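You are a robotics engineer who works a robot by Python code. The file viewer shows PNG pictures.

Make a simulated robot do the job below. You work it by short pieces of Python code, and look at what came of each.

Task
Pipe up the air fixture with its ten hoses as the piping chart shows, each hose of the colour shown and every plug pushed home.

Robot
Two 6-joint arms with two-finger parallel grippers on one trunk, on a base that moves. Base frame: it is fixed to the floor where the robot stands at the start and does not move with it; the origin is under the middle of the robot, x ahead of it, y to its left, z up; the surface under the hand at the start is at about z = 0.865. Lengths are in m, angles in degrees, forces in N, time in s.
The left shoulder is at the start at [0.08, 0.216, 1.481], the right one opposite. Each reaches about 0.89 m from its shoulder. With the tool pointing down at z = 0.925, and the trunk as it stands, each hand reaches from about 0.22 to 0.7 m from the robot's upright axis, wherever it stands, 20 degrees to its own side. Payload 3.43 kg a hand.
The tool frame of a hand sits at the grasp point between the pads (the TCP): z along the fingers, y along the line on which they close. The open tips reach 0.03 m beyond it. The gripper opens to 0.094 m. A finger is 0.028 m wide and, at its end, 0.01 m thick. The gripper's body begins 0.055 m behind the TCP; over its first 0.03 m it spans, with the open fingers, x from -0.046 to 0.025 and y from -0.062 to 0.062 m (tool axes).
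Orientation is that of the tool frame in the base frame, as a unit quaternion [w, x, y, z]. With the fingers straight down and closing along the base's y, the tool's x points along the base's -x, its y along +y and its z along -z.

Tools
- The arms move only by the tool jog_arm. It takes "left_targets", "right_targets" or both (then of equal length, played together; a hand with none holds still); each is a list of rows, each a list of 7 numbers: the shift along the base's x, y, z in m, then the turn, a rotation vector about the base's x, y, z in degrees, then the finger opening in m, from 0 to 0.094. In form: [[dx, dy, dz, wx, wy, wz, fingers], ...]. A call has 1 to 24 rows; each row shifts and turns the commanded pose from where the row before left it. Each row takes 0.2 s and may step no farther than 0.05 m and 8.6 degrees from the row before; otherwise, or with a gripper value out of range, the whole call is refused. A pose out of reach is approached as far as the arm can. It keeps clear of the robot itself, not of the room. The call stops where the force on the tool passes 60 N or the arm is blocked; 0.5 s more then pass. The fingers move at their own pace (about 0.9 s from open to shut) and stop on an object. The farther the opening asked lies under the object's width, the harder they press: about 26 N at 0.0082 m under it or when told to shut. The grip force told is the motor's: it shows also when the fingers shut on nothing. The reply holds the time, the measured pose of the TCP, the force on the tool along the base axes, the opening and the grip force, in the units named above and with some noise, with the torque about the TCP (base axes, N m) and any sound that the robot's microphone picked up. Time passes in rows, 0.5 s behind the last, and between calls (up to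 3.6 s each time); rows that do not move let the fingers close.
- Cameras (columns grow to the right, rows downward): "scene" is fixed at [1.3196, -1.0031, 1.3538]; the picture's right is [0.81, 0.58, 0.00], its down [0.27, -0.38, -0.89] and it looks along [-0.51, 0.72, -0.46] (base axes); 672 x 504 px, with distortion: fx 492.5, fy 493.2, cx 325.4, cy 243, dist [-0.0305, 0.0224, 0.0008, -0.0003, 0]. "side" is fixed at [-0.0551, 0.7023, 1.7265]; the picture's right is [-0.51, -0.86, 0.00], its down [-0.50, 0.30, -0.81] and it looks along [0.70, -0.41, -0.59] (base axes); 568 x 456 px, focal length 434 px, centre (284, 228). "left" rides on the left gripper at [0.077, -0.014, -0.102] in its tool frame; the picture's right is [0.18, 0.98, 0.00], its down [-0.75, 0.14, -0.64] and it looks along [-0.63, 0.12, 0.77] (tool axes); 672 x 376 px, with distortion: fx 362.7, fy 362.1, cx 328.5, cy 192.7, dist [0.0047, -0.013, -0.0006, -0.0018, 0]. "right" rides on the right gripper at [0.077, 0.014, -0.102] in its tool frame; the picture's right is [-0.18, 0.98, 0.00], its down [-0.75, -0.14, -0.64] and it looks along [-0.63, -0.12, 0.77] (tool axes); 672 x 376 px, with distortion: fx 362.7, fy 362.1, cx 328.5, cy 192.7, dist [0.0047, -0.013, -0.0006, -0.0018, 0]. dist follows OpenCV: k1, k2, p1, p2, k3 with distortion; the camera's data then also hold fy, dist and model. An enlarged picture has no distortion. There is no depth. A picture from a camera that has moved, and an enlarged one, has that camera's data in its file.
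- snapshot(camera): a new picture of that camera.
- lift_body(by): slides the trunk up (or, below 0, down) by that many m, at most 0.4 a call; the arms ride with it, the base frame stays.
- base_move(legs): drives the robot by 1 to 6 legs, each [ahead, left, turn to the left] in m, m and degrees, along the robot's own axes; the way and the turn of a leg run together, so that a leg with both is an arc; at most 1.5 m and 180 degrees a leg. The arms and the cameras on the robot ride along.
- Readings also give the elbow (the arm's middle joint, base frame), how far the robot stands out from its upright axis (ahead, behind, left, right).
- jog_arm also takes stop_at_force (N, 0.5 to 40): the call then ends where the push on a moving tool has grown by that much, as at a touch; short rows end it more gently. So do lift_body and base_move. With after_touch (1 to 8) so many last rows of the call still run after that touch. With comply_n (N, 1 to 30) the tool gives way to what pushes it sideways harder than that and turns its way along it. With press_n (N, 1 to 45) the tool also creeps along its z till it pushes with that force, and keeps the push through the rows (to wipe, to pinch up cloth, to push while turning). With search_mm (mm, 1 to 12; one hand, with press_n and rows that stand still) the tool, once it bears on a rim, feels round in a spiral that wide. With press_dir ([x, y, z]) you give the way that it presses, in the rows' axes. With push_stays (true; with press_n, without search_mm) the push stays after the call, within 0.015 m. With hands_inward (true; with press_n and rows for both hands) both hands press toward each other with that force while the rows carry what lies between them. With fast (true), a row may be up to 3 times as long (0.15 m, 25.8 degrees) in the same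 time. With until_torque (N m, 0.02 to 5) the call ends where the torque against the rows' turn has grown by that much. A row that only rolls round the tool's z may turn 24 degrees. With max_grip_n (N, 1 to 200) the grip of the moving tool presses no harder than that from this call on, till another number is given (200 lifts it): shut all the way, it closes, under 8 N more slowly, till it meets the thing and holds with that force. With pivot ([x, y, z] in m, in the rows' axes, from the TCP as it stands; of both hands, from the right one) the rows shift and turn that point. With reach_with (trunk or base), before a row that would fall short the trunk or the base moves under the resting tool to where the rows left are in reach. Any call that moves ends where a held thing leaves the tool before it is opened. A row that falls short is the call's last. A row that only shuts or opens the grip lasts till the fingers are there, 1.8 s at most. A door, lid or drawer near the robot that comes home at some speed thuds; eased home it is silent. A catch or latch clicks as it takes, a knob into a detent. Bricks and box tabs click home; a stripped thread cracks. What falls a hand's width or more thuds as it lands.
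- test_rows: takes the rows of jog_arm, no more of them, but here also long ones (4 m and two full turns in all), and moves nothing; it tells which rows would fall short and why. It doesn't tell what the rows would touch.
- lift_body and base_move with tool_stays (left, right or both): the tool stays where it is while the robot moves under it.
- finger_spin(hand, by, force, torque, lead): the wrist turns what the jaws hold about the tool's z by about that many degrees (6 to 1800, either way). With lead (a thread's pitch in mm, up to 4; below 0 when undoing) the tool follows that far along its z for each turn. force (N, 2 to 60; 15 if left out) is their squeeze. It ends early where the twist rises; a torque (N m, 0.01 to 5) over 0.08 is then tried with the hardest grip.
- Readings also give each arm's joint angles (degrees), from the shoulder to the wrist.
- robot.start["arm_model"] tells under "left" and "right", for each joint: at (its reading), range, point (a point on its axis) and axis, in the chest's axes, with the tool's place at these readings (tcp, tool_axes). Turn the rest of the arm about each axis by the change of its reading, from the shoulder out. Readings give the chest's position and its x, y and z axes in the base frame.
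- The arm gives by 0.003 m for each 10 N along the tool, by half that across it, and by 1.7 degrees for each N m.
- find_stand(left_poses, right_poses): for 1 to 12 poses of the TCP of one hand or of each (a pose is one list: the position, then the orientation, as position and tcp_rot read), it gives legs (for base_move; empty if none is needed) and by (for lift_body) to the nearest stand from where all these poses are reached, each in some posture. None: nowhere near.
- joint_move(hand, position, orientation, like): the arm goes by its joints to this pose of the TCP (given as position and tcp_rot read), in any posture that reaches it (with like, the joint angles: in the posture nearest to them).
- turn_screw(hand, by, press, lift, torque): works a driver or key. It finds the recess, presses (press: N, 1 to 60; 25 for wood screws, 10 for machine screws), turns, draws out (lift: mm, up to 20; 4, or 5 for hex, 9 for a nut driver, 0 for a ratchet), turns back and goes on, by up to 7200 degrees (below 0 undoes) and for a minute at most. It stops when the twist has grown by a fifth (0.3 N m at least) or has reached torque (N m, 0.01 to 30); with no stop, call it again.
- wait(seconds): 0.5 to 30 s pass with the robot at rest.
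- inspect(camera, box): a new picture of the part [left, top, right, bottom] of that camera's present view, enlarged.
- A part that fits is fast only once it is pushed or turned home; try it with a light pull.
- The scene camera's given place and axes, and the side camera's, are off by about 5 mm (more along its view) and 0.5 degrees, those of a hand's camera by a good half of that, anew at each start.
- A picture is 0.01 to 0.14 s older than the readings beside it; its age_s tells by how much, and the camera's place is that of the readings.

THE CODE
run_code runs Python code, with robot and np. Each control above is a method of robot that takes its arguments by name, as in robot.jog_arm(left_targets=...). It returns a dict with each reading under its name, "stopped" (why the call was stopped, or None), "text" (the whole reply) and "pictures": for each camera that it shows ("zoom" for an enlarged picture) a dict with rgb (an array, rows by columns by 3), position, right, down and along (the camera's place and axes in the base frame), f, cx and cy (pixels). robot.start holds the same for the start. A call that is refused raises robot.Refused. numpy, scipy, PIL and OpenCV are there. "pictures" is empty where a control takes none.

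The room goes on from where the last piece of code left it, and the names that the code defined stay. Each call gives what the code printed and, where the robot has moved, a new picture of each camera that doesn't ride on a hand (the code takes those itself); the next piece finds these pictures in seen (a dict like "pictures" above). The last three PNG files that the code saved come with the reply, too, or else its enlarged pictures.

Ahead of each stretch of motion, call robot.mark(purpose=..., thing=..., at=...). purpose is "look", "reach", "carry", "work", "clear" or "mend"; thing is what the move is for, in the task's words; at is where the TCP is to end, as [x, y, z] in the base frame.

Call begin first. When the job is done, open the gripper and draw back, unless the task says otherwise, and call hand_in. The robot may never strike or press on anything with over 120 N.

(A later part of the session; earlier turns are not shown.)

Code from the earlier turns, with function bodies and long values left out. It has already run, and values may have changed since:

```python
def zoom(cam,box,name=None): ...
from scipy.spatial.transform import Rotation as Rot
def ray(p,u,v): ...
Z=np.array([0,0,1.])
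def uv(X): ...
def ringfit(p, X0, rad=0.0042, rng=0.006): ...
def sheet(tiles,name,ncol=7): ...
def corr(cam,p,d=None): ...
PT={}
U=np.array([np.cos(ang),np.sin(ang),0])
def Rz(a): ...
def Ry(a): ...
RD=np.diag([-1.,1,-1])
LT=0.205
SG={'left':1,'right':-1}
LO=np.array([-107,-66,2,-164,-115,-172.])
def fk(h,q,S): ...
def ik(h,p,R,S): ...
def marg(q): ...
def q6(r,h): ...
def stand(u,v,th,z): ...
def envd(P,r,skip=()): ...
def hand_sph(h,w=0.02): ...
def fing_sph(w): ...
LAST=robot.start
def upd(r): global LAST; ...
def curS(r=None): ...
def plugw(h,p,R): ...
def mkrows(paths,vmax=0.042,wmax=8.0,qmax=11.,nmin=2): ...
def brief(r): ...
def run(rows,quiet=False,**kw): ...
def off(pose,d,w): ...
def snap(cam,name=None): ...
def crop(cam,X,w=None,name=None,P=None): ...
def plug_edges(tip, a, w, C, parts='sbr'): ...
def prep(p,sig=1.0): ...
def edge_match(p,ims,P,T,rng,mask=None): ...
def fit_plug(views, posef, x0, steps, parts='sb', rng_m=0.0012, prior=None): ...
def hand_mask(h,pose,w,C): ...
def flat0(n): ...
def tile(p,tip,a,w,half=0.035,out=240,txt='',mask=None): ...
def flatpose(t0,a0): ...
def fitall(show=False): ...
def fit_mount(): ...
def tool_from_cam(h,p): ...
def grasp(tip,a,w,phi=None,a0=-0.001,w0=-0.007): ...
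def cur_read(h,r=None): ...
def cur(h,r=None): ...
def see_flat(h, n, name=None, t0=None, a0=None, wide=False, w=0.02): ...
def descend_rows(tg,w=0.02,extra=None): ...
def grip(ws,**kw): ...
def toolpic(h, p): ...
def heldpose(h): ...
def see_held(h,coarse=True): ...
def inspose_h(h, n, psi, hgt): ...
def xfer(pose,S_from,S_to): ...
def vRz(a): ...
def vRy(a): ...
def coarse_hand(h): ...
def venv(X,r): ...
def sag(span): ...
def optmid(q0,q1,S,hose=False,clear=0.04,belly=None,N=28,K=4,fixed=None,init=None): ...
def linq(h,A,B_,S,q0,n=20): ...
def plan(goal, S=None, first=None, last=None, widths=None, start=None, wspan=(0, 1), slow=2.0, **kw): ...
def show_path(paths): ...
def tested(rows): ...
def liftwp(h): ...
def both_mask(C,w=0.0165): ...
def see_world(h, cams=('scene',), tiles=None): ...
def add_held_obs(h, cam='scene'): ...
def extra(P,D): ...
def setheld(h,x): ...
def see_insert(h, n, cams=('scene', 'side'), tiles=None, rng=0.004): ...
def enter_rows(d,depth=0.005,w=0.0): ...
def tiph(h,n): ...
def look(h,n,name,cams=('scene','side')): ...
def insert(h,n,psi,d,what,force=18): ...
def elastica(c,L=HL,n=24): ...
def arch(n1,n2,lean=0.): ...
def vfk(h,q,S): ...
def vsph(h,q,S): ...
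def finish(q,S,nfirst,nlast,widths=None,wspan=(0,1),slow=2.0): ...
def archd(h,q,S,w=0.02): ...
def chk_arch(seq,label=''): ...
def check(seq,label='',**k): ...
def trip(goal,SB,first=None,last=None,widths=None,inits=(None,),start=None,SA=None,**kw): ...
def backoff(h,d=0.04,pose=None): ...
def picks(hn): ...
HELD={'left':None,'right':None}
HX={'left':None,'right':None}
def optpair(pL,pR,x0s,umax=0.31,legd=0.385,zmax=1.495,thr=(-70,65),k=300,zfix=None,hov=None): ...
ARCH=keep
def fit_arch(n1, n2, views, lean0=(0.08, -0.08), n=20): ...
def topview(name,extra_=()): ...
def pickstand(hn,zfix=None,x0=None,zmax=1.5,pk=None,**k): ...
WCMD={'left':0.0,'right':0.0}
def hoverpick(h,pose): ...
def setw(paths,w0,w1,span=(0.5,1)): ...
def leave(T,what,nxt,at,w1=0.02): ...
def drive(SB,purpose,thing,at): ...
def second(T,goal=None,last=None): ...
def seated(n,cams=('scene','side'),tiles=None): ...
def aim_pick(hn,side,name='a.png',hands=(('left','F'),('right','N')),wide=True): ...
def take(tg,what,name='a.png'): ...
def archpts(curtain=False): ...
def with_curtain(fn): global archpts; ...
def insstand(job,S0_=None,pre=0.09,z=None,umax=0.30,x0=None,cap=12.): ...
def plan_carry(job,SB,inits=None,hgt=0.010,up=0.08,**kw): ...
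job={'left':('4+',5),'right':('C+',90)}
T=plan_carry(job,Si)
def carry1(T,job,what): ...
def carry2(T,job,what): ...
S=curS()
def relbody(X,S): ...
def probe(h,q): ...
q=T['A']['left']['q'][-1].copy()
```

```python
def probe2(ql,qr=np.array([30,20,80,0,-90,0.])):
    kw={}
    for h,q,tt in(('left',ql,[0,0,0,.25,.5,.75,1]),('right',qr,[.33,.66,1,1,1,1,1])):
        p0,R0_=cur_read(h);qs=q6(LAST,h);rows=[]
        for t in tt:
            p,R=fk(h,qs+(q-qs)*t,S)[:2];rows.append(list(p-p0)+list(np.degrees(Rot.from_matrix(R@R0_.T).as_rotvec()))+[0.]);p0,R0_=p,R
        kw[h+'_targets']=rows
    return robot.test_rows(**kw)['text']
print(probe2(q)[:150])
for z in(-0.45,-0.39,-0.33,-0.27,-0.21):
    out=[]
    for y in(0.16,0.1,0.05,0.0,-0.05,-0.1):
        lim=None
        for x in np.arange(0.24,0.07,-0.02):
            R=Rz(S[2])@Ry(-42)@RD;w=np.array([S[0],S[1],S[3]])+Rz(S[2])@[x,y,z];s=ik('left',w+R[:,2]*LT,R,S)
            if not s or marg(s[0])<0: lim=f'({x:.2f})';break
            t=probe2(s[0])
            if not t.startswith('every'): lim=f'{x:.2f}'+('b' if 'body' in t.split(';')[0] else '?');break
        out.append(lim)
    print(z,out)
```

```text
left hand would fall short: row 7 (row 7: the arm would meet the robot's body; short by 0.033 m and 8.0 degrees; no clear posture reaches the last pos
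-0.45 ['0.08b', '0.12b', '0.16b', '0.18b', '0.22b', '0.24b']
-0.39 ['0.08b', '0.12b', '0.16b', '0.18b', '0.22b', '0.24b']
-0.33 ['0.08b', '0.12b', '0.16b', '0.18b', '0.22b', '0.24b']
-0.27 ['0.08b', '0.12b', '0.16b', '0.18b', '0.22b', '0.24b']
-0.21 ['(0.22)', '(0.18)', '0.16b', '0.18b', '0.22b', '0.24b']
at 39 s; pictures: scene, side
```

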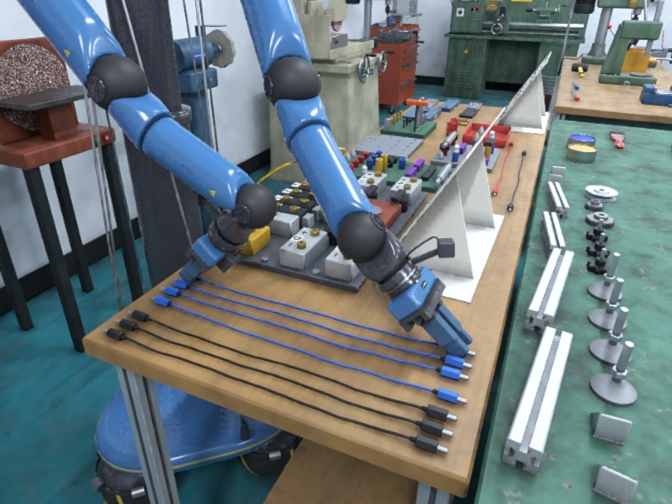

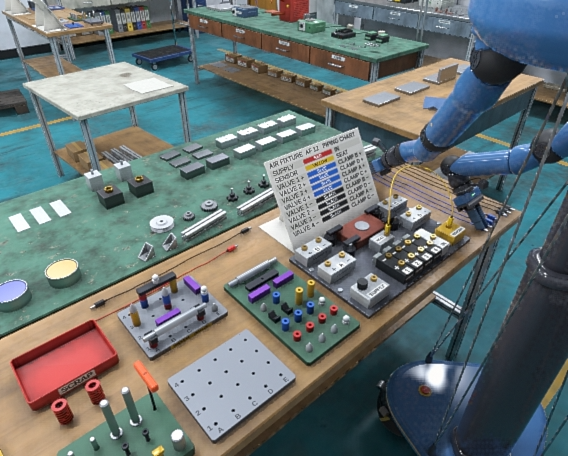

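```python
for j1 in(-60,-62,-64,45,60,75,90,100): print(j1,probe2(np.array([j1,0,100,0,-70,0.]))[:70])
LO[0]=-62
Si=insstand(job);T=plan_carry(job,Si);tested(mkrows(T['A']))
```

```text
-60 every row is in reach
-62 left hand would fall short: row 7 (row 7: the arm would meet the robot
-64 left hand would fall short: row 7 (row 7: the arm would meet the robot
45 every row is in reach
60 every row is in reach
75 every row is in reach
90 every row is in reach
100 every row is in reach
stand [ 0.182 -0.459  5.306  1.48 ]
   left ('4+', 5) [-37 -24 113 -29 -56  46] m=25 env front 0.058 body 0.103 {}
   right ('C+', 90) [ -3  37  34  50 -72 -99] m=12 env CD 0.048 body 0.114 {}
cost 4.66
arms 1 left arm 0.027 lanes@0.0; left fing 0.003 table@0.0; left body 0.101 @1.0; left marg 9.797 @0.0; right arm 0.032 lanes@0.0; right fing 0.002 lanes@0.0; right body 0.097 @0.08; right marg 3.631 @0.2 | hands 0.015@0.16 | span 0.224..0.467
   arches  left y 0.004@0.16
left [[1.078, -0.601, 0.859], [1.078, -0.601, 0.878], [1.072, -0.605, 0.901], [1.049, -0.619, 0.93], [0.998, -0.638, 0.972], [0.929, -0.647, 1.012], [0.856, -0.64, 1.045], [0.786, -0.622, 1.081], [0.72, -0.599, 1.119]]
right [[0.517, -0.603, 0.857], [0.526, -0.603, 0.872], [0.55, -0.604, 0.887], [0.588, -0.616, 0.901], [0.623, -0.644, 0.915], [0.631, -0.688, 0.921], [0.612, -0.741, 0.923], [0.585, -0.795, 0.926], [0.554, -0.851, 0.933]]
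drive left arm 0.144 front@0.0; left fing 0.179 headsR@0.58; left body 0.101 @0.0; left marg 11.923 @0.0; right arm 0.121 CD@1.0; right fing 0.041 CD@1.0; right body 0.112 @0.21; right marg 7.998 @0.0 | hands 0.172@0.83 | span 0.320..0.320
   arches  all over 0.03
  leg [-0.078 -0.121 52.106] umax 0.294 leg dist 0.471
arms 2 left arm 0.079 front@1.0; left fing 0.008 front@1.0; left body 0.101 @0.0; left marg 10.750 @0.24; right arm 0.063 chart@1.0; right fing 0.008 CD@1.0; right body 0.112 @0.35; right marg 7.998 @0.0 | hands 0.172@0.0 | span 0.254..0.320
   arches  all over 0.03
left [[0.619, -0.259, 1.119], [0.602, -0.265, 1.098], [0.587, -0.274, 1.075], [0.578, -0.284, 1.05], [0.573, -0.296, 1.024], [0.57, -0.309, 0.997], [0.569, -0.322, 0.97], [0.571, -0.33, 0.944], [0.577, -0.33, 0.923]]
right [[0.716, -0.545, 0.933], [0.725, -0.541, 0.94], [0.735, -0.534, 0.947], [0.749, -0.522, 0.952], [0.765, -0.503, 0.955], [0.784, -0.477, 0.955], [0.803, -0.447, 0.953], [0.815, -0.425, 0.943], [0.815, -0.417, 0.923]]
rows 16 11
rows 16 every row is in reach
at 39 s; pictures: scene, side
```

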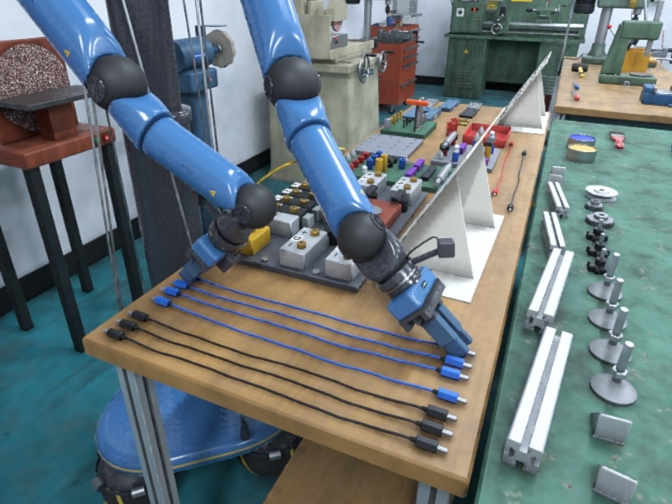

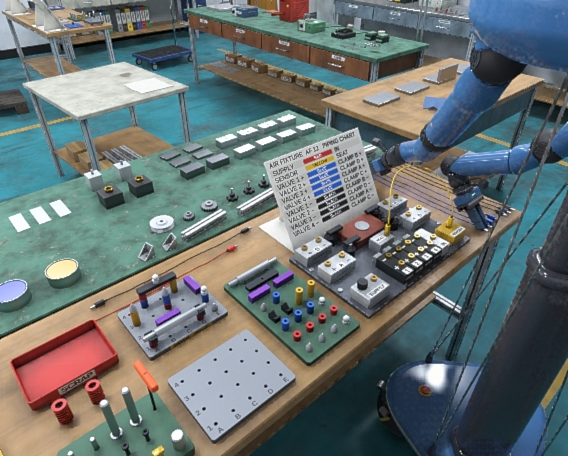

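```python
def recheck(hs=('left','right')):
    keepx={h:HX[h].copy() for h in hs};tl=[see_held(h) for h in hs]
    for h in hs: setheld(h,keepx[h])
    return tl
if carry1(T,job,'blue hose'):
    snap('scene','b.png');carry2(T,job,'blue hose')
    sheet(recheck(),'a.png',2)
```

```text
rows 16 every row is in reach
lifted None [(0.0146, [0.6, 0.8, -0.6]), (0.0145, [-0.7, 0.0, -0.6])] []
drive left arm 0.145 front@0.0; left fing 0.178 headsR@0.62; left body 0.101 @0.12; left marg 12.300 @0.0; right arm 0.123 CD@1.0; right fing 0.042 CD@1.0; right body 0.112 @0.42; right marg 7.700 @0.0 | hands 0.171@0.42 | span 0.317..0.317
   arches  all over 0.03
  leg [-0.078 -0.12  52.118] umax 0.294 leg dist 0.47
landed [ 0.182 -0.457  5.17   1.481] aim [ 0.182 -0.459  5.306  1.48 ] None []
left held: along 0.1 w -0.4 y -0.2 mm pitch 4.4 yaw -0.9 roll -0 score 22.5
right held: along 2.0 w -0.5 y 0.1 mm pitch 1.0 yaw -0.2 roll -1 score 19.2
at 46 s; pictures: scene, side, b.png, a.png
```

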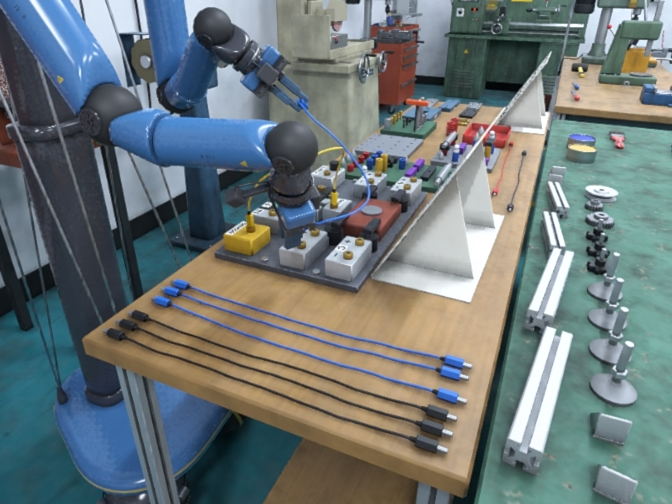

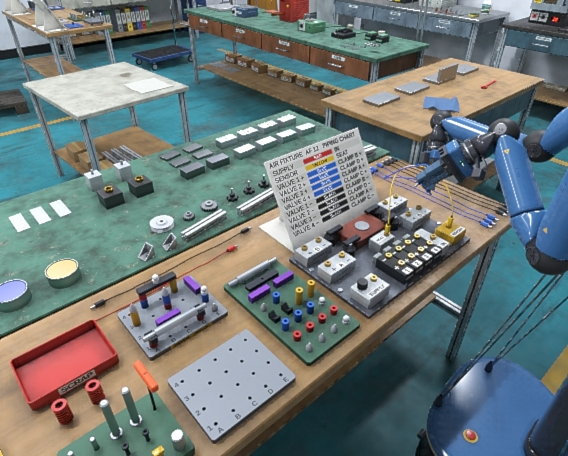

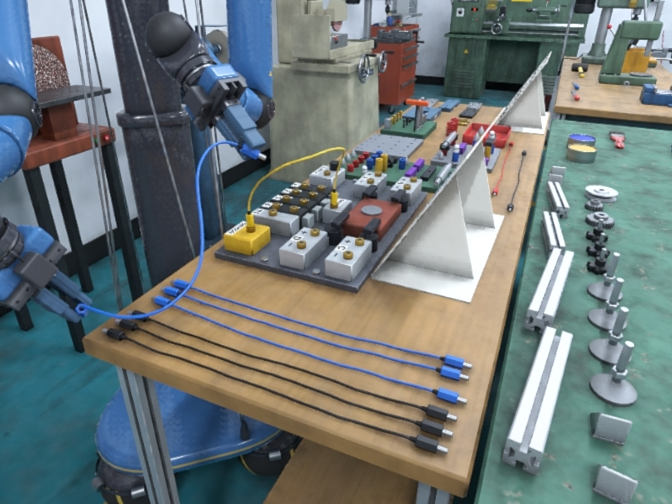

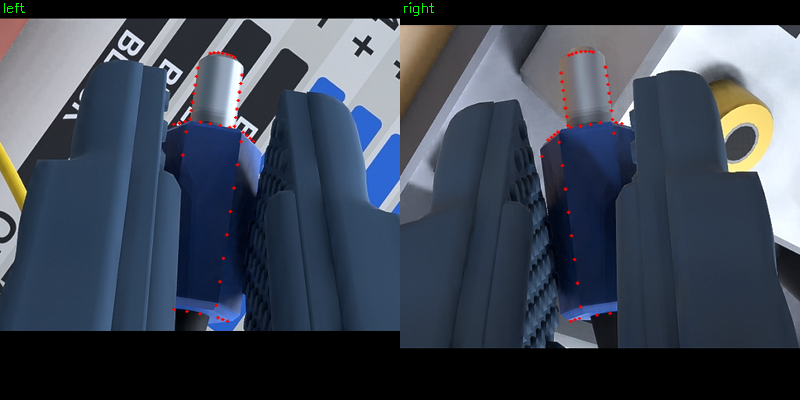

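```python
a=zoom('scene',[230,80,430,270],'a.png');b=zoom('side',[360,130,490,250],'b.png');snap('left','c.png')
for h in SG: t,a_=plugw(h,*cur(h));print(h,uv(t),uv(a_))
rows=second(T)
```

```text
left [ 0.6219 -0.2594  1.1174] [-0.0165  0.8605 -0.5092]
right [ 0.7151 -0.5415  0.9344] [-0.6768 -0.2486 -0.6929]
cost 1.14
arms left arm 0.079 front@1.0; left fing 0.008 front@1.0; left body 0.100 @0.0; left marg 10.918 @0.27; right arm 0.063 chart@1.0; right fing 0.008 CD@1.0; right body 0.112 @0.37; right marg 7.861 @0.0 | hands 0.169@0.0 | span 0.254..0.314
   arches  all over 0.03
left [[0.622, -0.259, 1.117], [0.603, -0.265, 1.098], [0.588, -0.273, 1.076], [0.578, -0.283, 1.051], [0.573, -0.295, 1.024], [0.57, -0.308, 0.997], [0.569, -0.321, 0.97], [0.571, -0.33, 0.944], [0.577, -0.33, 0.923]]
right [[0.715, -0.541, 0.934], [0.724, -0.538, 0.941], [0.734, -0.531, 0.948], [0.747, -0.519, 0.953], [0.764, -0.501, 0.955], [0.782, -0.475, 0.955], [0.802, -0.446, 0.953], [0.815, -0.425, 0.943], [0.815, -0.417, 0.923]]
rows 12 every row is in reach
at 46 s; pictures: scene, side, a.png, b.png, c.png
```

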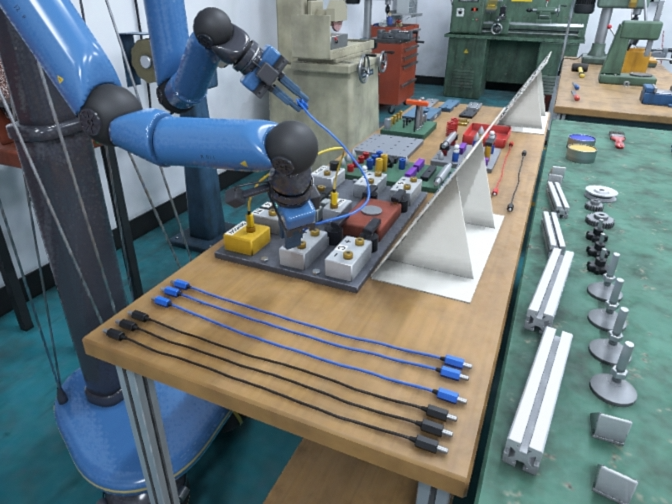

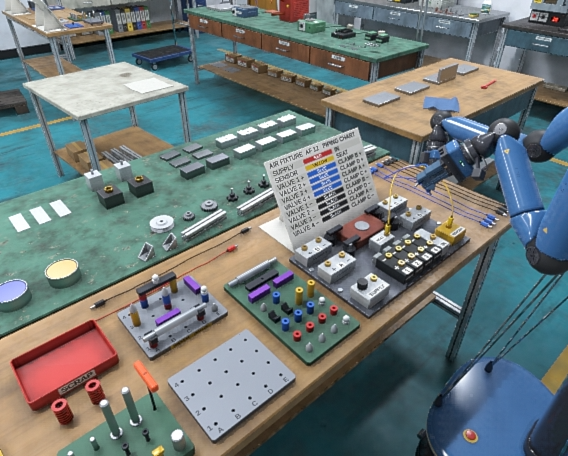

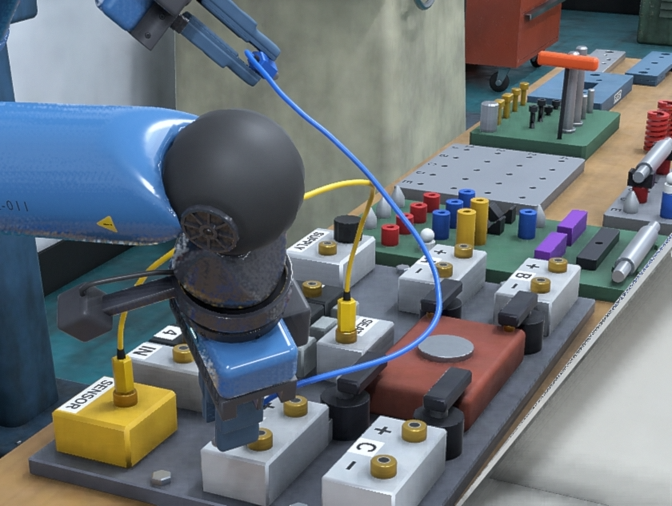

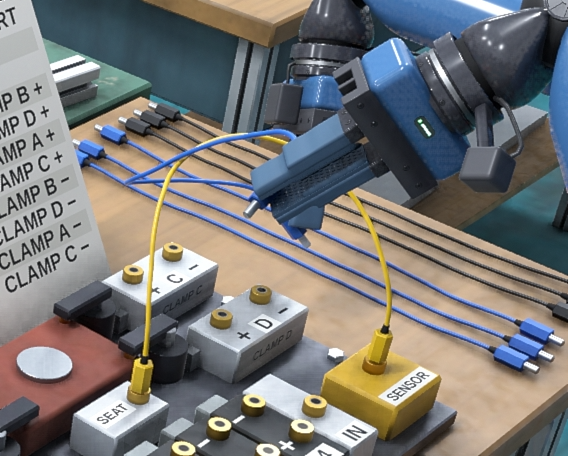

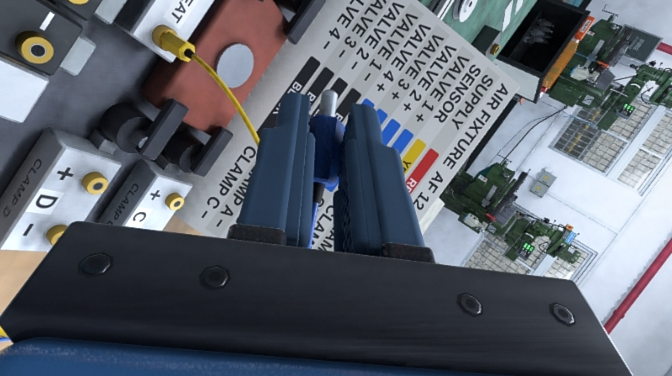

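```python
def hover_in(rows,job,cams=None):
    r=run(rows,quiet=True);print('hover',r['stopped'],[(r[h+'_width'],r[h+'_contact_force']) for h in job],[l for l in r['text'].split('\n') if 'heard' in l])
    tl=[];D={h:see_insert(h,n,tiles=tl) for h,(n,ps) in job.items()};sheet(tl,'a.png',3)
    zoom('scene',[200,100,420,290],'b.png');zoom('side',[290,130,490,300],'c.png');return D
D=hover_in(rows,job)
```

```text
hover None [(0.0146, [-0.3, 0.6, -0.1]), (0.0145, [1.1, -0.5, -0.1])] []
left 4+ left: ring 0.83 [ 2.6 -1.8] plug 21 [0.  0.1] ok | scene: ring 0.95 [ 0.4 -0.2] plug 17 [2.  0.5] ok | side: ring 0.90 [0. 0.] plug 16 [-2.3  2.3] NO 
   tip-socket (u,v,z) mm [-1.62  4.45 10.95] sd [0.36 0.19 0.33] by readings [-2.1  1.7 12.2] resid 0.9
right C+ right: ring 0.68 [-3.  -0.2] plug 24 [0.1 0.1] NO | scene: ring 0.94 [-0.2  0. ] plug 9 [1.1 0.7] NO | side: ring 0.96 [0. 0.] plug 24 [-1.9  0.3] ok 
   tip-socket (u,v,z) mm [ 0.3  -0.63 10.24] sd [1.45 2.16 1.57] by readings [-1.  -1.8 10.7] resid 0.5
at 49 s; pictures: scene, side, a.png, b.png, c.png
```

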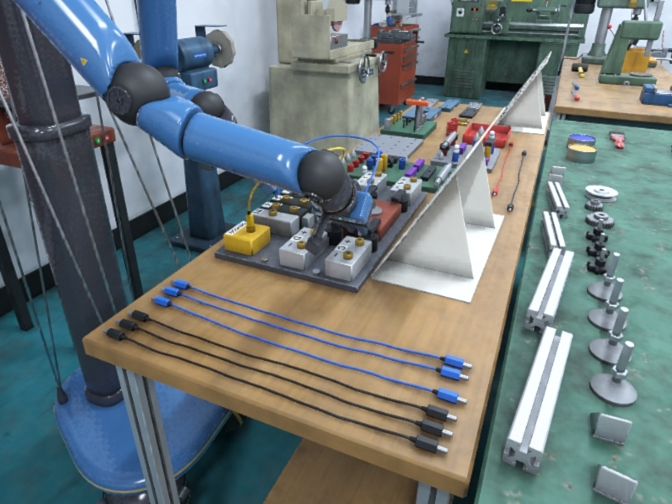

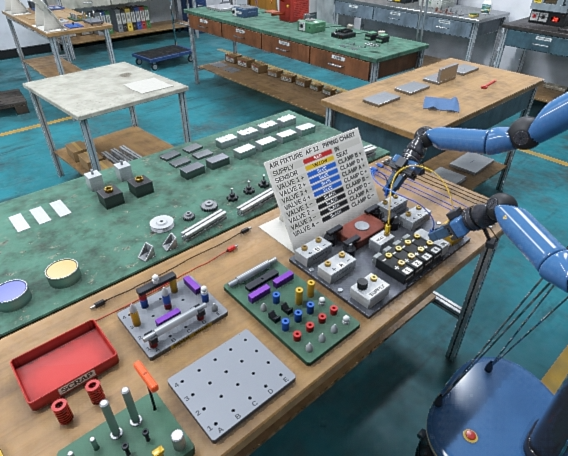

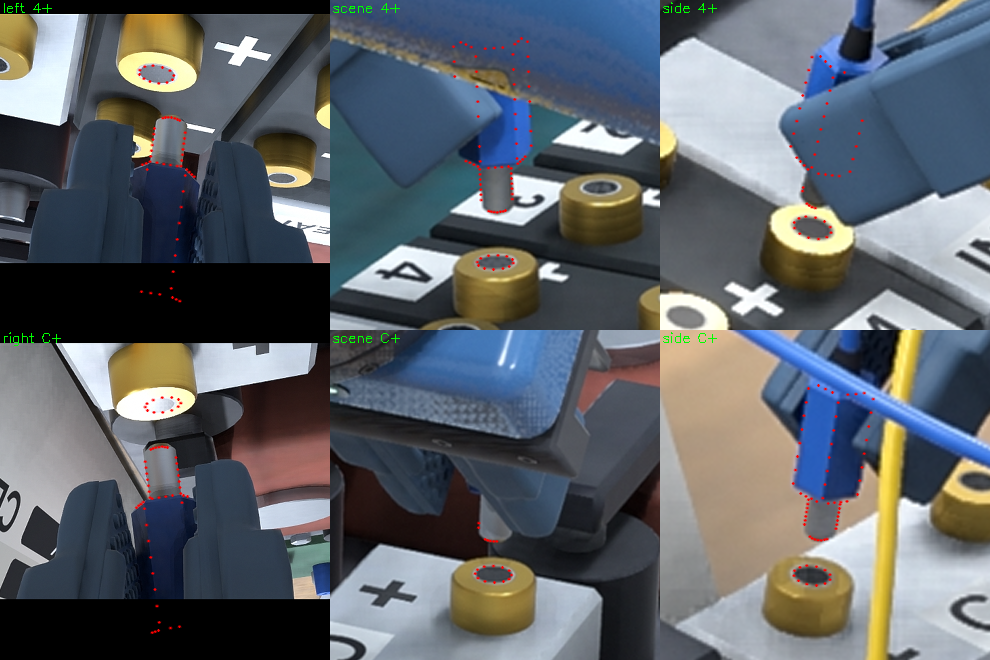

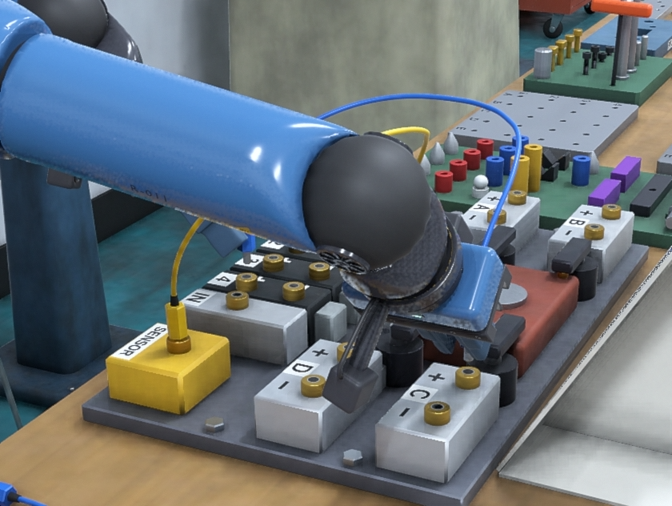

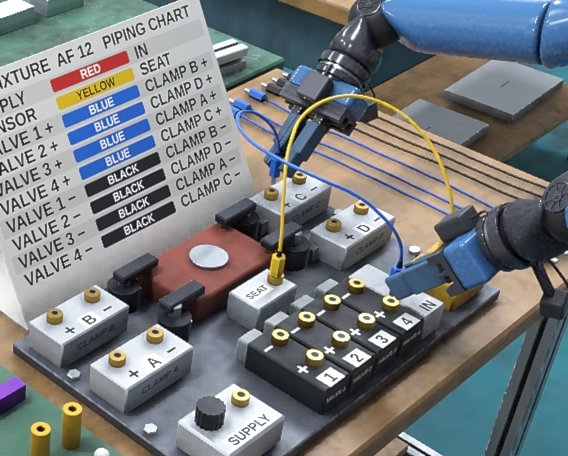

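```python
_pe=plug_edges if 'RK' not in globals() else _pe
RK=0.009
def plug_edges(tip,a,w,C,parts='sbr'):
    if parts!='k': return _pe(tip,a,w,C,parts)
    c=C-tip;cp=c*[1,1,0];cp/=np.linalg.norm(cp);n=np.cross(Z,cp);P=[];T=[]
    for sg in(-1,1):
        for t in np.linspace(0.002,0.007,6): P.append(tip-Z*t+n*sg*RK);T.append(Z)
    for k in np.radians(np.arange(0,360,15)):
        d=cp*np.cos(k)+n*np.sin(k);P.append(tip+d*(RK-0.0006));T.append(np.cross(Z,d))
    for k in np.radians(np.arange(0,360,15)):
        d=cp*np.cos(k)+n*np.sin(k);P.append(tip+d*0.0036);T.append(np.cross(Z,d))
    return np.array(P),np.array(T)
_ringfit=ringfit if '_ringfit' not in globals() else _ringfit
def ringfit(p,X0,rad=0.0042,rng=0.006):
    X,sc=_ringfit(p,X0,rng=rng)
    if sc>0.80: return X,sc
    g=np.arange(-4,4.1,1)*rng/4;f=lambda x:(X0+np.array([x[0],x[1],0]),Z,U);x,s2=fit_plug([(p,None)],f,[0,0],[g,g],parts='k',rng_m=0.0007)
    print('   outline fit',np.round((X-X0)[:2]*1000,1),'->',np.round(x*1000,1),round(s2,1));return f(x)[0],(0.79 if s2>15 else sc)
tl=[];D={h:see_insert(h,n,tiles=tl) for h,(n,ps) in job.items()};sheet(tl,'a.png',3)
p=corr('left',crop('left',PT['4+'],230));X,sc=_ringfit(p,PT['4+'],rng=0.005);f=lambda x:(X+np.array([x[0],x[1],0]),Z,U);print(fit_plug([(p,None)],f,[0,0],None,parts='k',rng_m=0.0007))
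```

```text
left 4+ left: ring 0.82 [ 2.6 -1.8] plug 21 [0.  0.1] ok | scene: ring 0.95 [ 0.4 -0.2] plug 17 [2.  0.5] ok | side: ring 0.90 [0. 0.] plug 16 [-2.3  2.3] NO 
   tip-socket (u,v,z) mm [-1.6   4.45 10.95] sd [0.36 0.19 0.33] by readings [-2.1  1.7 12.2] resid 0.9
   outline fit [-3.  -0.2] -> [-1.7 -0.6] 17.2
right C+ right: ring 0.79 [-1.7 -0.6] plug 24 [0.1 0.1] ok | scene: ring 0.94 [-0.2  0. ] plug 9 [1.1 0.7] NO | side: ring 0.96 [0. 0.] plug 24 [-1.9  0.4] ok 
   tip-socket (u,v,z) mm [ 0.7  -0.92 10.17] sd [0.18 0.48 0.36] by readings [-1.  -1.8 10.7] resid 0.7
(array([-0.0004, -0.0003]), np.float64(20.744718424479167))
at 49 s; pictures: a.png
```

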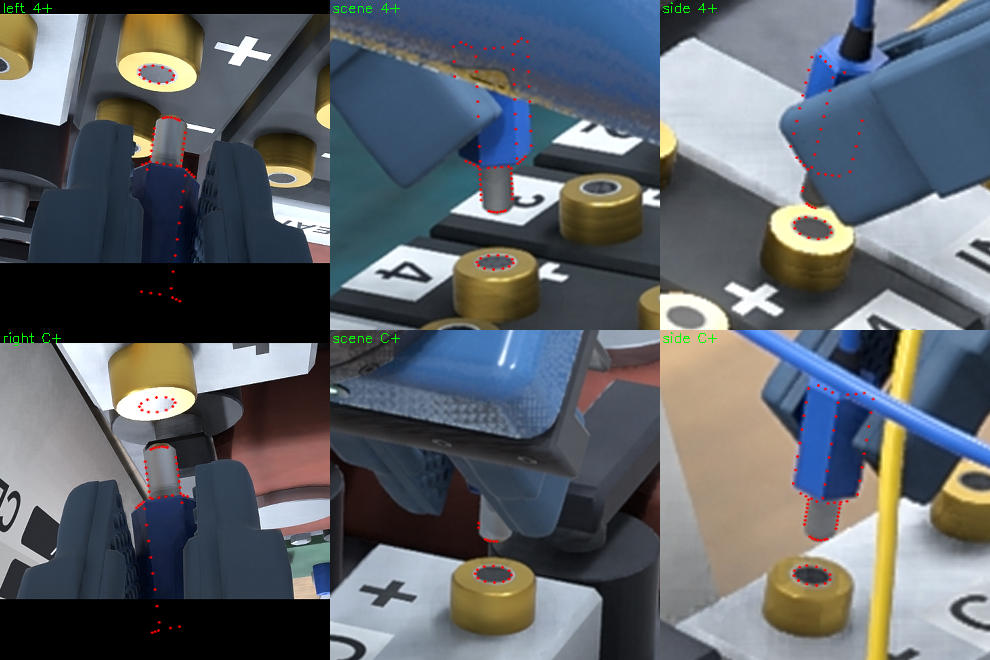

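```python
def enter_rows(d,depth=0.005,w=0.0):
    dz=d[2]+depth;f=np.array([.22,.26,.3,.22]);g=np.array([.6,.4,0,0])
    return [[-d[0]*b,-d[1]*b,-dz*a,0,0,0,w] for a,b in zip(f,g)]
def insert(h,n,psi,d,what,force=20):
    robot.mark(purpose='work',thing=f'{what} plug into {n}',at=[float(a) for a in inspose_h(h,n,psi,-0.012)[0]])
    z0=cur(h)[0][2];r=run({h:enter_rows(d)},stop_at_force=8,quiet=True);F=np.array(r[h+'_contact_force']);t=(d[2]+cur(h)[0][2]-z0)*1000
    print(h,n,'entered: depth',round(t,1),'F',F,r['stopped'])
    if r['stopped'] or F[2]>6.5 or np.linalg.norm(F[:2])>7: print('CHECK');return False
    r=run({h:[[0,0,0,0,0,0,0.0]]*7},press_n=force,press_dir=[0,0,-1],quiet=True);t=(d[2]+cur(h)[0][2]-z0)*1000
    print(h,n,'pressed: depth',round(t,1),'F',r[h+'_contact_force'],[l for l in r['text'].split('\n') if 'heard' in l],r['stopped'])
    return 'snap' in r['text']
def insert_all(job,D,what):
    ok=True
    for h,(n,ps) in job.items():
        ok=insert(h,n,ps,D[h],what)
        if not ok: break
    sheet(sum([look(h,n,None) for h,(n,ps) in job.items()],[]),'a.png',3);print('ALL SNAPPED' if ok else 'NOT DONE');return ok
insert_all(job,D,'blue hose')
a=zoom('scene',[200,100,420,290],'b.png');b=zoom('side',[320,130,490,266],'c.png')
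```

```text
left 4+ entered: depth -4.4 F [-2.1  2.3  4.4] None
left 4+ pressed: depth -12.7 F [-4.0, 7.0, 19.2] ['heard: snap'] None
right C+ entered: depth -1.1 F [ 1.8 -1.5  4.2] None
right C+ pressed: depth -14.5 F [-1.3, -4.2, 17.3] ['heard: snap'] None
ALL SNAPPED
at 55 s; pictures: scene, side, a.png, b.png, c.png
```

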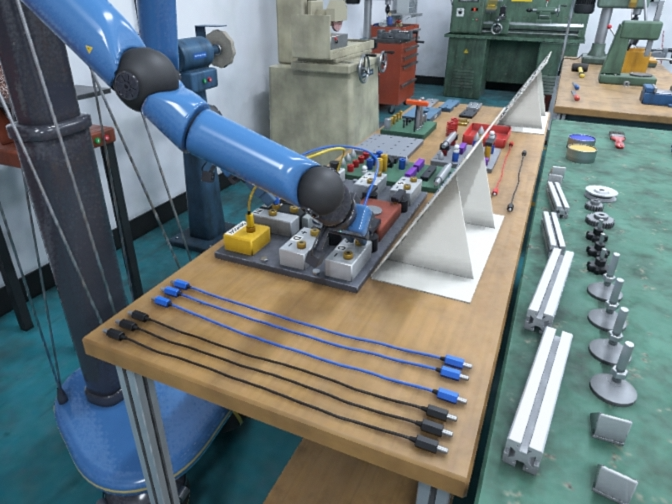

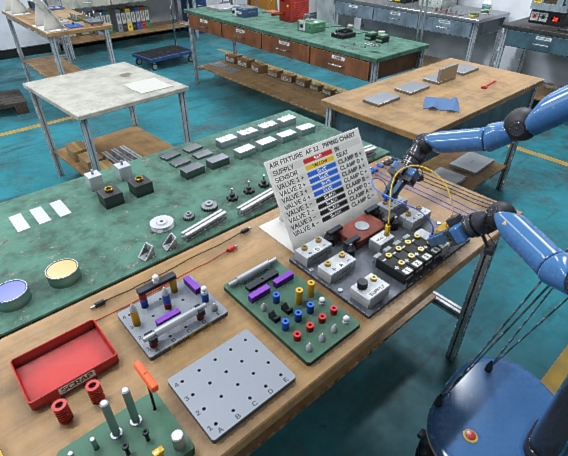

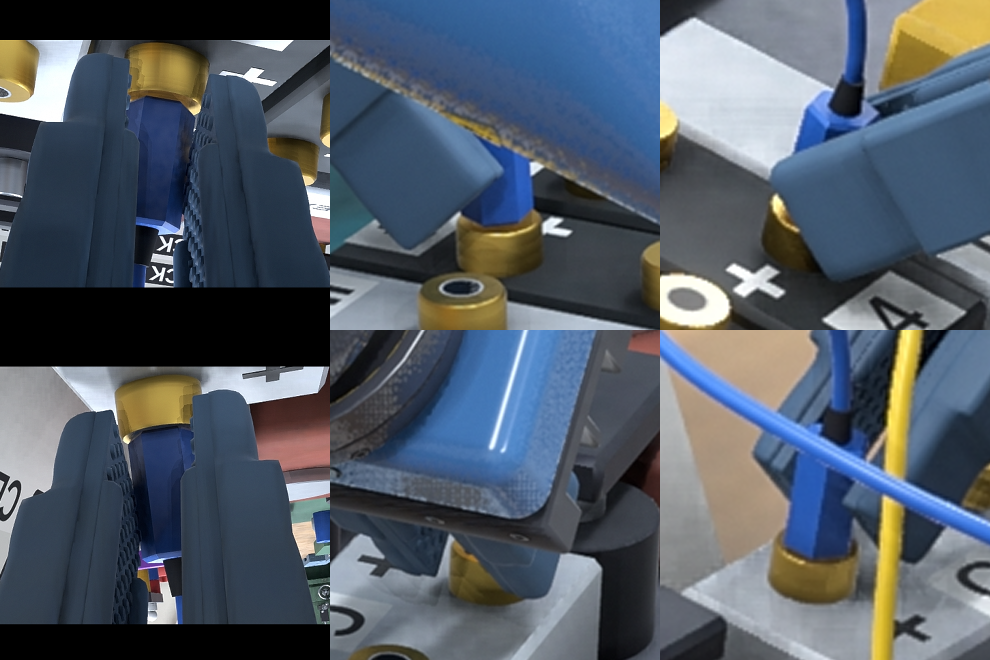

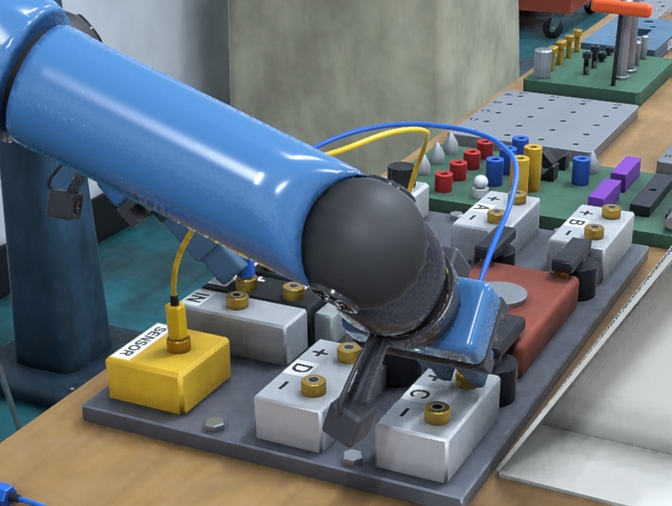

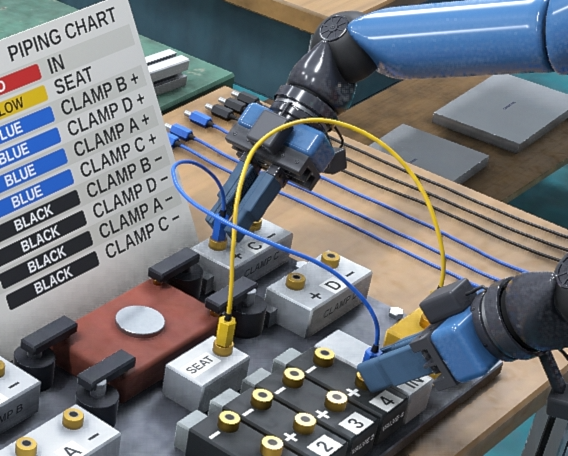

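```python
ARCH['b1']=fit_arch('4+','C+',[(corr('scene',a),[(320,147),(355,130),(400,124),(450,128),(495,142),(516,165),(515,200),(500,240),(486,280)]),(corr('side',b),[(378,335),(368,305),(340,275),(300,253),(250,235),(205,215),(180,192),(175,172),(187,162),(210,172),(223,200)])],lean0=(0.1,))
topview('a.png')
# width of the gripper's body from the hand camera
q=toolpic('left',snap('left'))
for px in[(78,222),(575,281),(0,318),(605,312)]: o,d=ray(q,*px);print(o+d*(0.025-o[0])/d[0])
def scan(h,n,psis):
    keepH=HELD[h];HELD[h]=None
    for ps in psis:
        p,R=inspose_h(h,n,ps,-0.012);P,r=hand_sph(h);F,fr=fing_sph(0.024);P=np.vstack([P,F])@R.T+p;r=np.r_[r,fr];o={}
        for k,A in ARCH.items(): o[k]=np.min(np.linalg.norm(P[:,None]-A[None],axis=2)-r[:,None]-np.where(A[:,2]<0.942,0.008,0.002))
        e=envd(P[:-24],r[:-24]);k=min(e,key=e.get);print(h,n,ps,{k:round(float(v),3) for k,v in o.items() if v<0.04},k,round(e[k],3))
    HELD[h]=keepH
scan('left','4-',range(-120,61,15));scan('right','C-',range(45,121,15))
```

```text
4+ C+ cost 37.9 [[0.577, -0.33, 0.949], [0.592, -0.323, 0.992], [0.622, -0.303, 1.02], [0.657, -0.277, 1.037], [0.7, -0.259, 1.044], [0.746, -0.262, 1.045], [0.786, -0.285, 1.045], [0.813, -0.322, 1.038], [0.824, -0.363, 1.02], [0.822, -0.399, 0.991], [0.815, -0.417, 0.949]]
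[ 0.025  -0.0458 -0.0566]
[ 0.025   0.0467 -0.0564]
[ 0.025  -0.0466 -0.0746]
[ 0.025   0.0491 -0.0631]
left 4- -120 {'y': -0.006, 'b1': -0.013} headsL 0.009
left 4- -105 {'y': 0.007, 'b1': -0.003} front 0.033
left 4- -90 {'y': 0.028, 'b1': -0.0} front 0.033
left 4- -75 {'b1': 0.004} front 0.033
left 4- -60 {'b1': 0.007} front 0.033
left 4- -45 {'b1': -0.001} front 0.042
left 4- -30 {'b1': -0.007} front 0.054
left 4- -15 {'b1': -0.001} front 0.054
left 4- 0 {'b1': 0.008} front 0.054
left 4- 15 {'b1': -0.001} front 0.054
left 4- 30 {'b1': -0.006} front 0.047
left 4- 45 {'y': 0.02, 'b1': -0.001} front 0.034
left 4- 60 {'y': 0.007, 'b1': 0.008} front 0.033
right C- 45 {'b1': 0.037} CD 0.046
right C- 60 {} CD 0.05
right C- 75 {} CD 0.058
right C- 90 {} lanes 0.065
right C- 105 {} CD 0.064
right C- 120 {} chart 0.057
at 55 s; pictures: a.png
```

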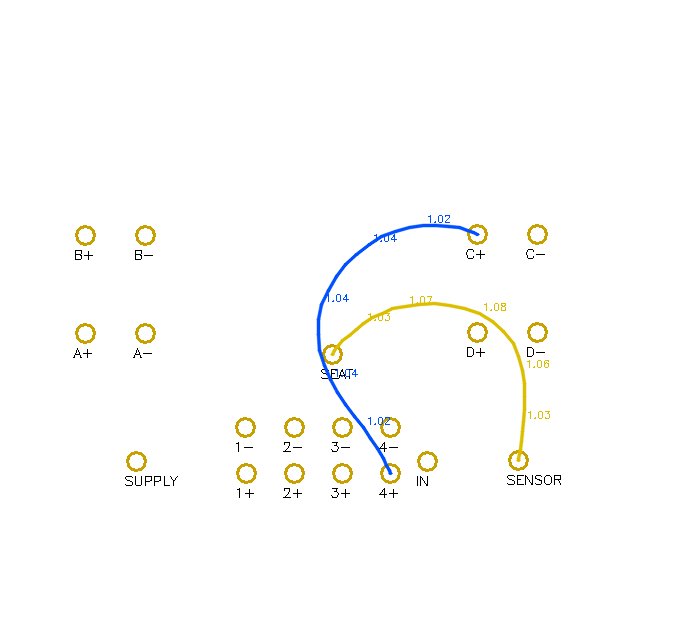

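```python
def hand_sph(h,w=0.02):
    P=[];r=[]
    for z in(-.067,-.1):
        for x in(-.014,.014):
            for y in(-.037,-.013,.013,.037): P.append([x,y,z]);r.append(.012)
    for z in(-.07,-.092):
        for y in(-.008,.008): P.append([-.034,y,z]);r.append(.013)
    P.append([.086,-.014*SG[h],-.113]);r.append(.021);P.append([.055,-.007*SG[h],-.12]);r.append(.012)
    for z in(-.13,-.16): P.append([0,0,z]);r.append(.038)
    P.append([0,0,-.205]);r.append(.05)
    return np.array(P),np.array(r)
def coarse_hand(h):
    P=[[0,y,-.083] for y in(-.024,0,.024)]+[[-.028,0,-.08],[.086,-.014*SG[h],-.113],[0,0,-.14],[0,0,-.205],[0,0,-.035],[0,0,-.008]]
    return np.array(P),np.array([.034,.034,.034,.024,.022,.04,.05,.026,.024])
for z in(1.4805,1.465,1.45):
    print(z)
    for hn in('k1','k2','k3','b2','b3','b4'): print(hn,end=' ');pickstand(hn,zfix=z)
```

```text
1.4805
k1 stand [  0.308  -0.473 -50.848   1.48 ] margin 4.8
k2 stand [  0.308  -0.502 -50.8     1.48 ] margin -5.7
k3 stand [  0.308  -0.472 -54.765   1.48 ] margin -14.4
b2 stand [  0.297  -0.391 -48.151   1.48 ] margin 7.8
b3 stand [  0.308  -0.4   -50.401   1.48 ] margin 7.9
b4 stand [  0.308  -0.452 -49.187   1.48 ] margin 7.8
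1.465
k1 stand [  0.308  -0.446 -52.754   1.465] margin 7.1
k2 stand [  0.308  -0.473 -52.862   1.465] margin 6.5
k3 stand [  0.308  -0.5   -52.809   1.465] margin -3.8
b2 stand [  0.308  -0.339 -52.961   1.465] margin 7.0
b3 stand [  0.304  -0.412 -53.837   1.465] margin 6.7
b4 stand [  0.308  -0.419 -52.085   1.465] margin 6.8
1.45
k1 stand [  0.308  -0.418 -54.57    1.45 ] margin 6.3
k2 stand [  0.308  -0.446 -54.691   1.45 ] margin 6.4
k3 stand [  0.308  -0.472 -54.635   1.45 ] margin 6.2
b2 stand [  0.308  -0.307 -54.547   1.45 ] margin 6.3
b3 stand [  0.305  -0.36  -55.372   1.45 ] margin 6.0
b4 stand [  0.293  -0.414 -51.387   1.45 ] margin 5.7
at 55 s; pictures: none, as the robot has not moved
```

```python
def plan_return(hn,zpick=None,inits=None,back=0.04,**kw):
    global HELD,HX,WCMD
    HELD={'left':None,'right':None};HX={'left':None,'right':None};z=curS()[3];zpick=zpick or z
    x=pickstand(hn,zfix=zpick,legd=0.375);SB=stand(x[0],x[1],x[2],z);pk=picks(hn);hv={h:off(hoverpick(h,pk[h]),Z*(z-zpick),0)[:2] for h in SG}
    keepW=dict(WCMD);WCMD={'left':0.02,'right':0.02}
    T=trip(hv,SB,first={h:backoff(h,back) for h in SG},clear=0.05,inits=inits or [{'left':np.array([20,10,120,0,-90,-90.]),'right':np.array([-20,0,100,20,-80,-40.])},{'left':np.array([-10,20,110,-30,-80,0.]),'right':np.array([-20,20,70,20,-90,-40.])}],**kw)
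    WCMD=keepW;T['pk']=pk;T['dz']=zpick-z;return T
T=plan_return('k1',1.46)
```

```text
stand [  0.308  -0.436 -53.411   1.46 ] margin 6.8
cost 4.48
arms 1 left arm 0.059 front@0.0; left fing -0.004 front@0.0; left body 0.092 @0.71; left marg 18.719 @0.51; right arm 0.047 CD@0.0; right fing -0.003 CD@0.0; right body 0.097 @0.96; right marg 8.164 @0.71 | hands 0.209@1.0 | span 0.253..0.348
   arches  left b1 0.000@0.02; right b1 0.002@0.02
left [[0.578, -0.333, 0.9], [0.561, -0.335, 0.917], [0.544, -0.318, 0.938], [0.546, -0.286, 0.954], [0.564, -0.252, 0.969], [0.593, -0.216, 0.985], [0.631, -0.175, 1.004], [0.672, -0.13, 1.028], [0.714, -0.083, 1.057]]
right [[0.814, -0.419, 0.902], [0.814, -0.436, 0.918], [0.798, -0.459, 0.94], [0.763, -0.48, 0.963], [0.725, -0.501, 0.989], [0.679, -0.51, 1.02], [0.629, -0.499, 1.046], [0.586, -0.472, 1.04], [0.556, -0.443, 1.017]]
drive left arm 0.111 chart@0.67; left fing 0.048 chart@0.62; left body 0.106 @0.92; left marg 23.994 @0.0; right arm 0.182 front@0.0; right fing 0.114 front@0.0; right body 0.098 @0.25; right marg 18.869 @0.0 | hands 0.209@0.25 | span 0.348..0.348
   arches  all over 0.03
  leg [  0.115   0.076 -58.545] umax 0.308 leg dist 0.413
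arms 2 left arm 0.068 lanes@1.0; left fing 0.031 lanes@1.0; left body 0.106 @0.0; left marg 19.925 @1.0; right arm 0.076 lanes@1.0; right fing 0.031 lanes@1.0; right body 0.098 @0.0; right marg 3.417 @1.0 | hands 0.020@1.0 | span 0.323..0.444
   arches  all over 0.03
left [[0.907, -0.698, 1.057], [0.936, -0.702, 1.034], [0.965, -0.707, 1.012], [0.99, -0.711, 0.992], [1.013, -0.715, 0.973], [1.034, -0.72, 0.955], [1.055, -0.725, 0.936], [1.071, -0.732, 0.917], [1.078, -0.74, 0.902]]
right [[0.517, -0.751, 1.017], [0.55, -0.763, 0.984], [0.578, -0.774, 0.957], [0.6, -0.783, 0.94], [0.615, -0.788, 0.929], [0.618, -0.789, 0.922], [0.606, -0.782, 0.916], [0.579, -0.765, 0.909], [0.54, -0.741, 0.902]]
rows 15 13
at 55 s; pictures: none, as the robot has not moved
```

```python
def relief(h):
    F=np.array(LAST[h+'_contact_force']);R=cur(h)[1];f=R.T@F;return R@(f*[.00015,.00015,.0003])
def leave(T,what,w1=0.02):
    setw(T['A'],0.024,w1);rows=mkrows(T['A'])
    if not tested(rows): return False
    robot.mark(purpose='clear',thing=what,at=[float(a) for a in T['A'][list(T['A'])[-1]]['p'][-1]])
    print('preload',[LAST[h+'_contact_force'] for h in rows])
    rows={h:[list(relief(h)*0.9)+[0,0,0,0.],[0,0,0,0,0,0,0.024]]+v for h,v in rows.items()}
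    r=run(rows,quiet=True)
    if r['stopped']: return False
    print('forces',r['left_contact_force'],r['right_contact_force'],[l for l in r['text'].split('\n') if 'heard' in l],{h:np.round(uv(cur(h)[0]-T['A'][h]['p'][-1])*1000,1) for h in rows});return True
def go_pick(T,what,nxt):
    if not(leave(T,what) and drive(T['SB'],'reach',nxt,T['pk']['right'][0])): return False
    rows=second(T)
    if rows is None: return False
    r=run(rows,quiet=True);print('hover',r['stopped'],r['left_contact_force'],r['right_contact_force'])
    if abs(T['dz'])>0.004 and not r['stopped']: r=upd(robot.lift_body(by=float(T['dz'])));print('trunk',curS()[3],r['stopped'])
    return not r['stopped']
if go_pick(T,'blue hose','black hose'):
    tg=aim_pick('k1',0.0012)
    for h in SG: print(h,'to go',np.round(uv(tg[h][0]-cur(h)[0])*1000,1))
    tl=[];seated('4+',('side',),tl);seated('C+',('side',),tl);sheet(tl,'b.png',2);zoom('side',[320,130,490,266],'c.png')
```

```text
rows 15 every row is in reach
preload [[-0.8, 6.9, 17.3], [-1.3, -4.2, 17.3]]
forces [0.0, -1.0, -0.5] [-0.4, 0.4, -0.5] [] {'left': array([ 0.3, -0.4, -5.2]), 'right': array([-1.3, -0.2, -5.3])}
drive left arm 0.109 chart@0.67; left fing 0.046 chart@0.62; left body 0.106 @0.17; left marg 23.800 @0.0; right arm 0.177 front@0.0; right fing 0.108 front@0.0; right body 0.097 @0.46; right marg 18.900 @0.0 | hands 0.209@0.46 | span 0.352..0.352
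   arches  left b1 0.030@0.38
  leg [  0.112   0.075 -58.552] umax 0.308 leg dist 0.413
landed [  0.308  -0.435 -53.361   1.48 ] aim [  0.308  -0.436 -53.411   1.48 ] None []
cost 2.03
arms left arm 0.068 lanes@1.0; left fing 0.031 lanes@1.0; left body 0.106 @0.0; left marg 19.734 @1.0; right arm 0.076 lanes@1.0; right fing 0.031 lanes@1.0; right body 0.098 @0.0; right marg 4.028 @1.0 | hands 0.020@1.0 | span 0.328..0.444
   arches  all over 0.03
left [[0.907, -0.691, 1.051], [0.936, -0.698, 1.027], [0.966, -0.705, 1.003], [0.993, -0.711, 0.981], [1.017, -0.716, 0.962], [1.039, -0.721, 0.944], [1.058, -0.727, 0.928], [1.071, -0.733, 0.914], [1.078, -0.74, 0.902]]
right [[0.516, -0.748, 1.012], [0.544, -0.762, 0.986], [0.572, -0.775, 0.963], [0.596, -0.785, 0.945], [0.612, -0.79, 0.932], [0.615, -0.79, 0.922], [0.603, -0.781, 0.914], [0.577, -0.764, 0.907], [0.54, -0.741, 0.902]]
rows 12 every row is in reach
hover None [-0.1, 0.0, -1.0] [-0.2, 0.8, -0.6]
trunk 1.4613 None
left k1F seen off [0.4 0.  0. ] yaw 0.9 score 22.1
right k1N seen off [-1.1  0.6  0. ] yaw -0.4 score 22.1
left to go [ -0.1  -0.4 -25.8]
right to go [-21.2   1.  -23.5]
4+ gap 0.28 mm, score 23.4
C+ gap -1.00 mm, score 23.3
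at 67 s; pictures: scene, side, a.png, b.png, c.png
```

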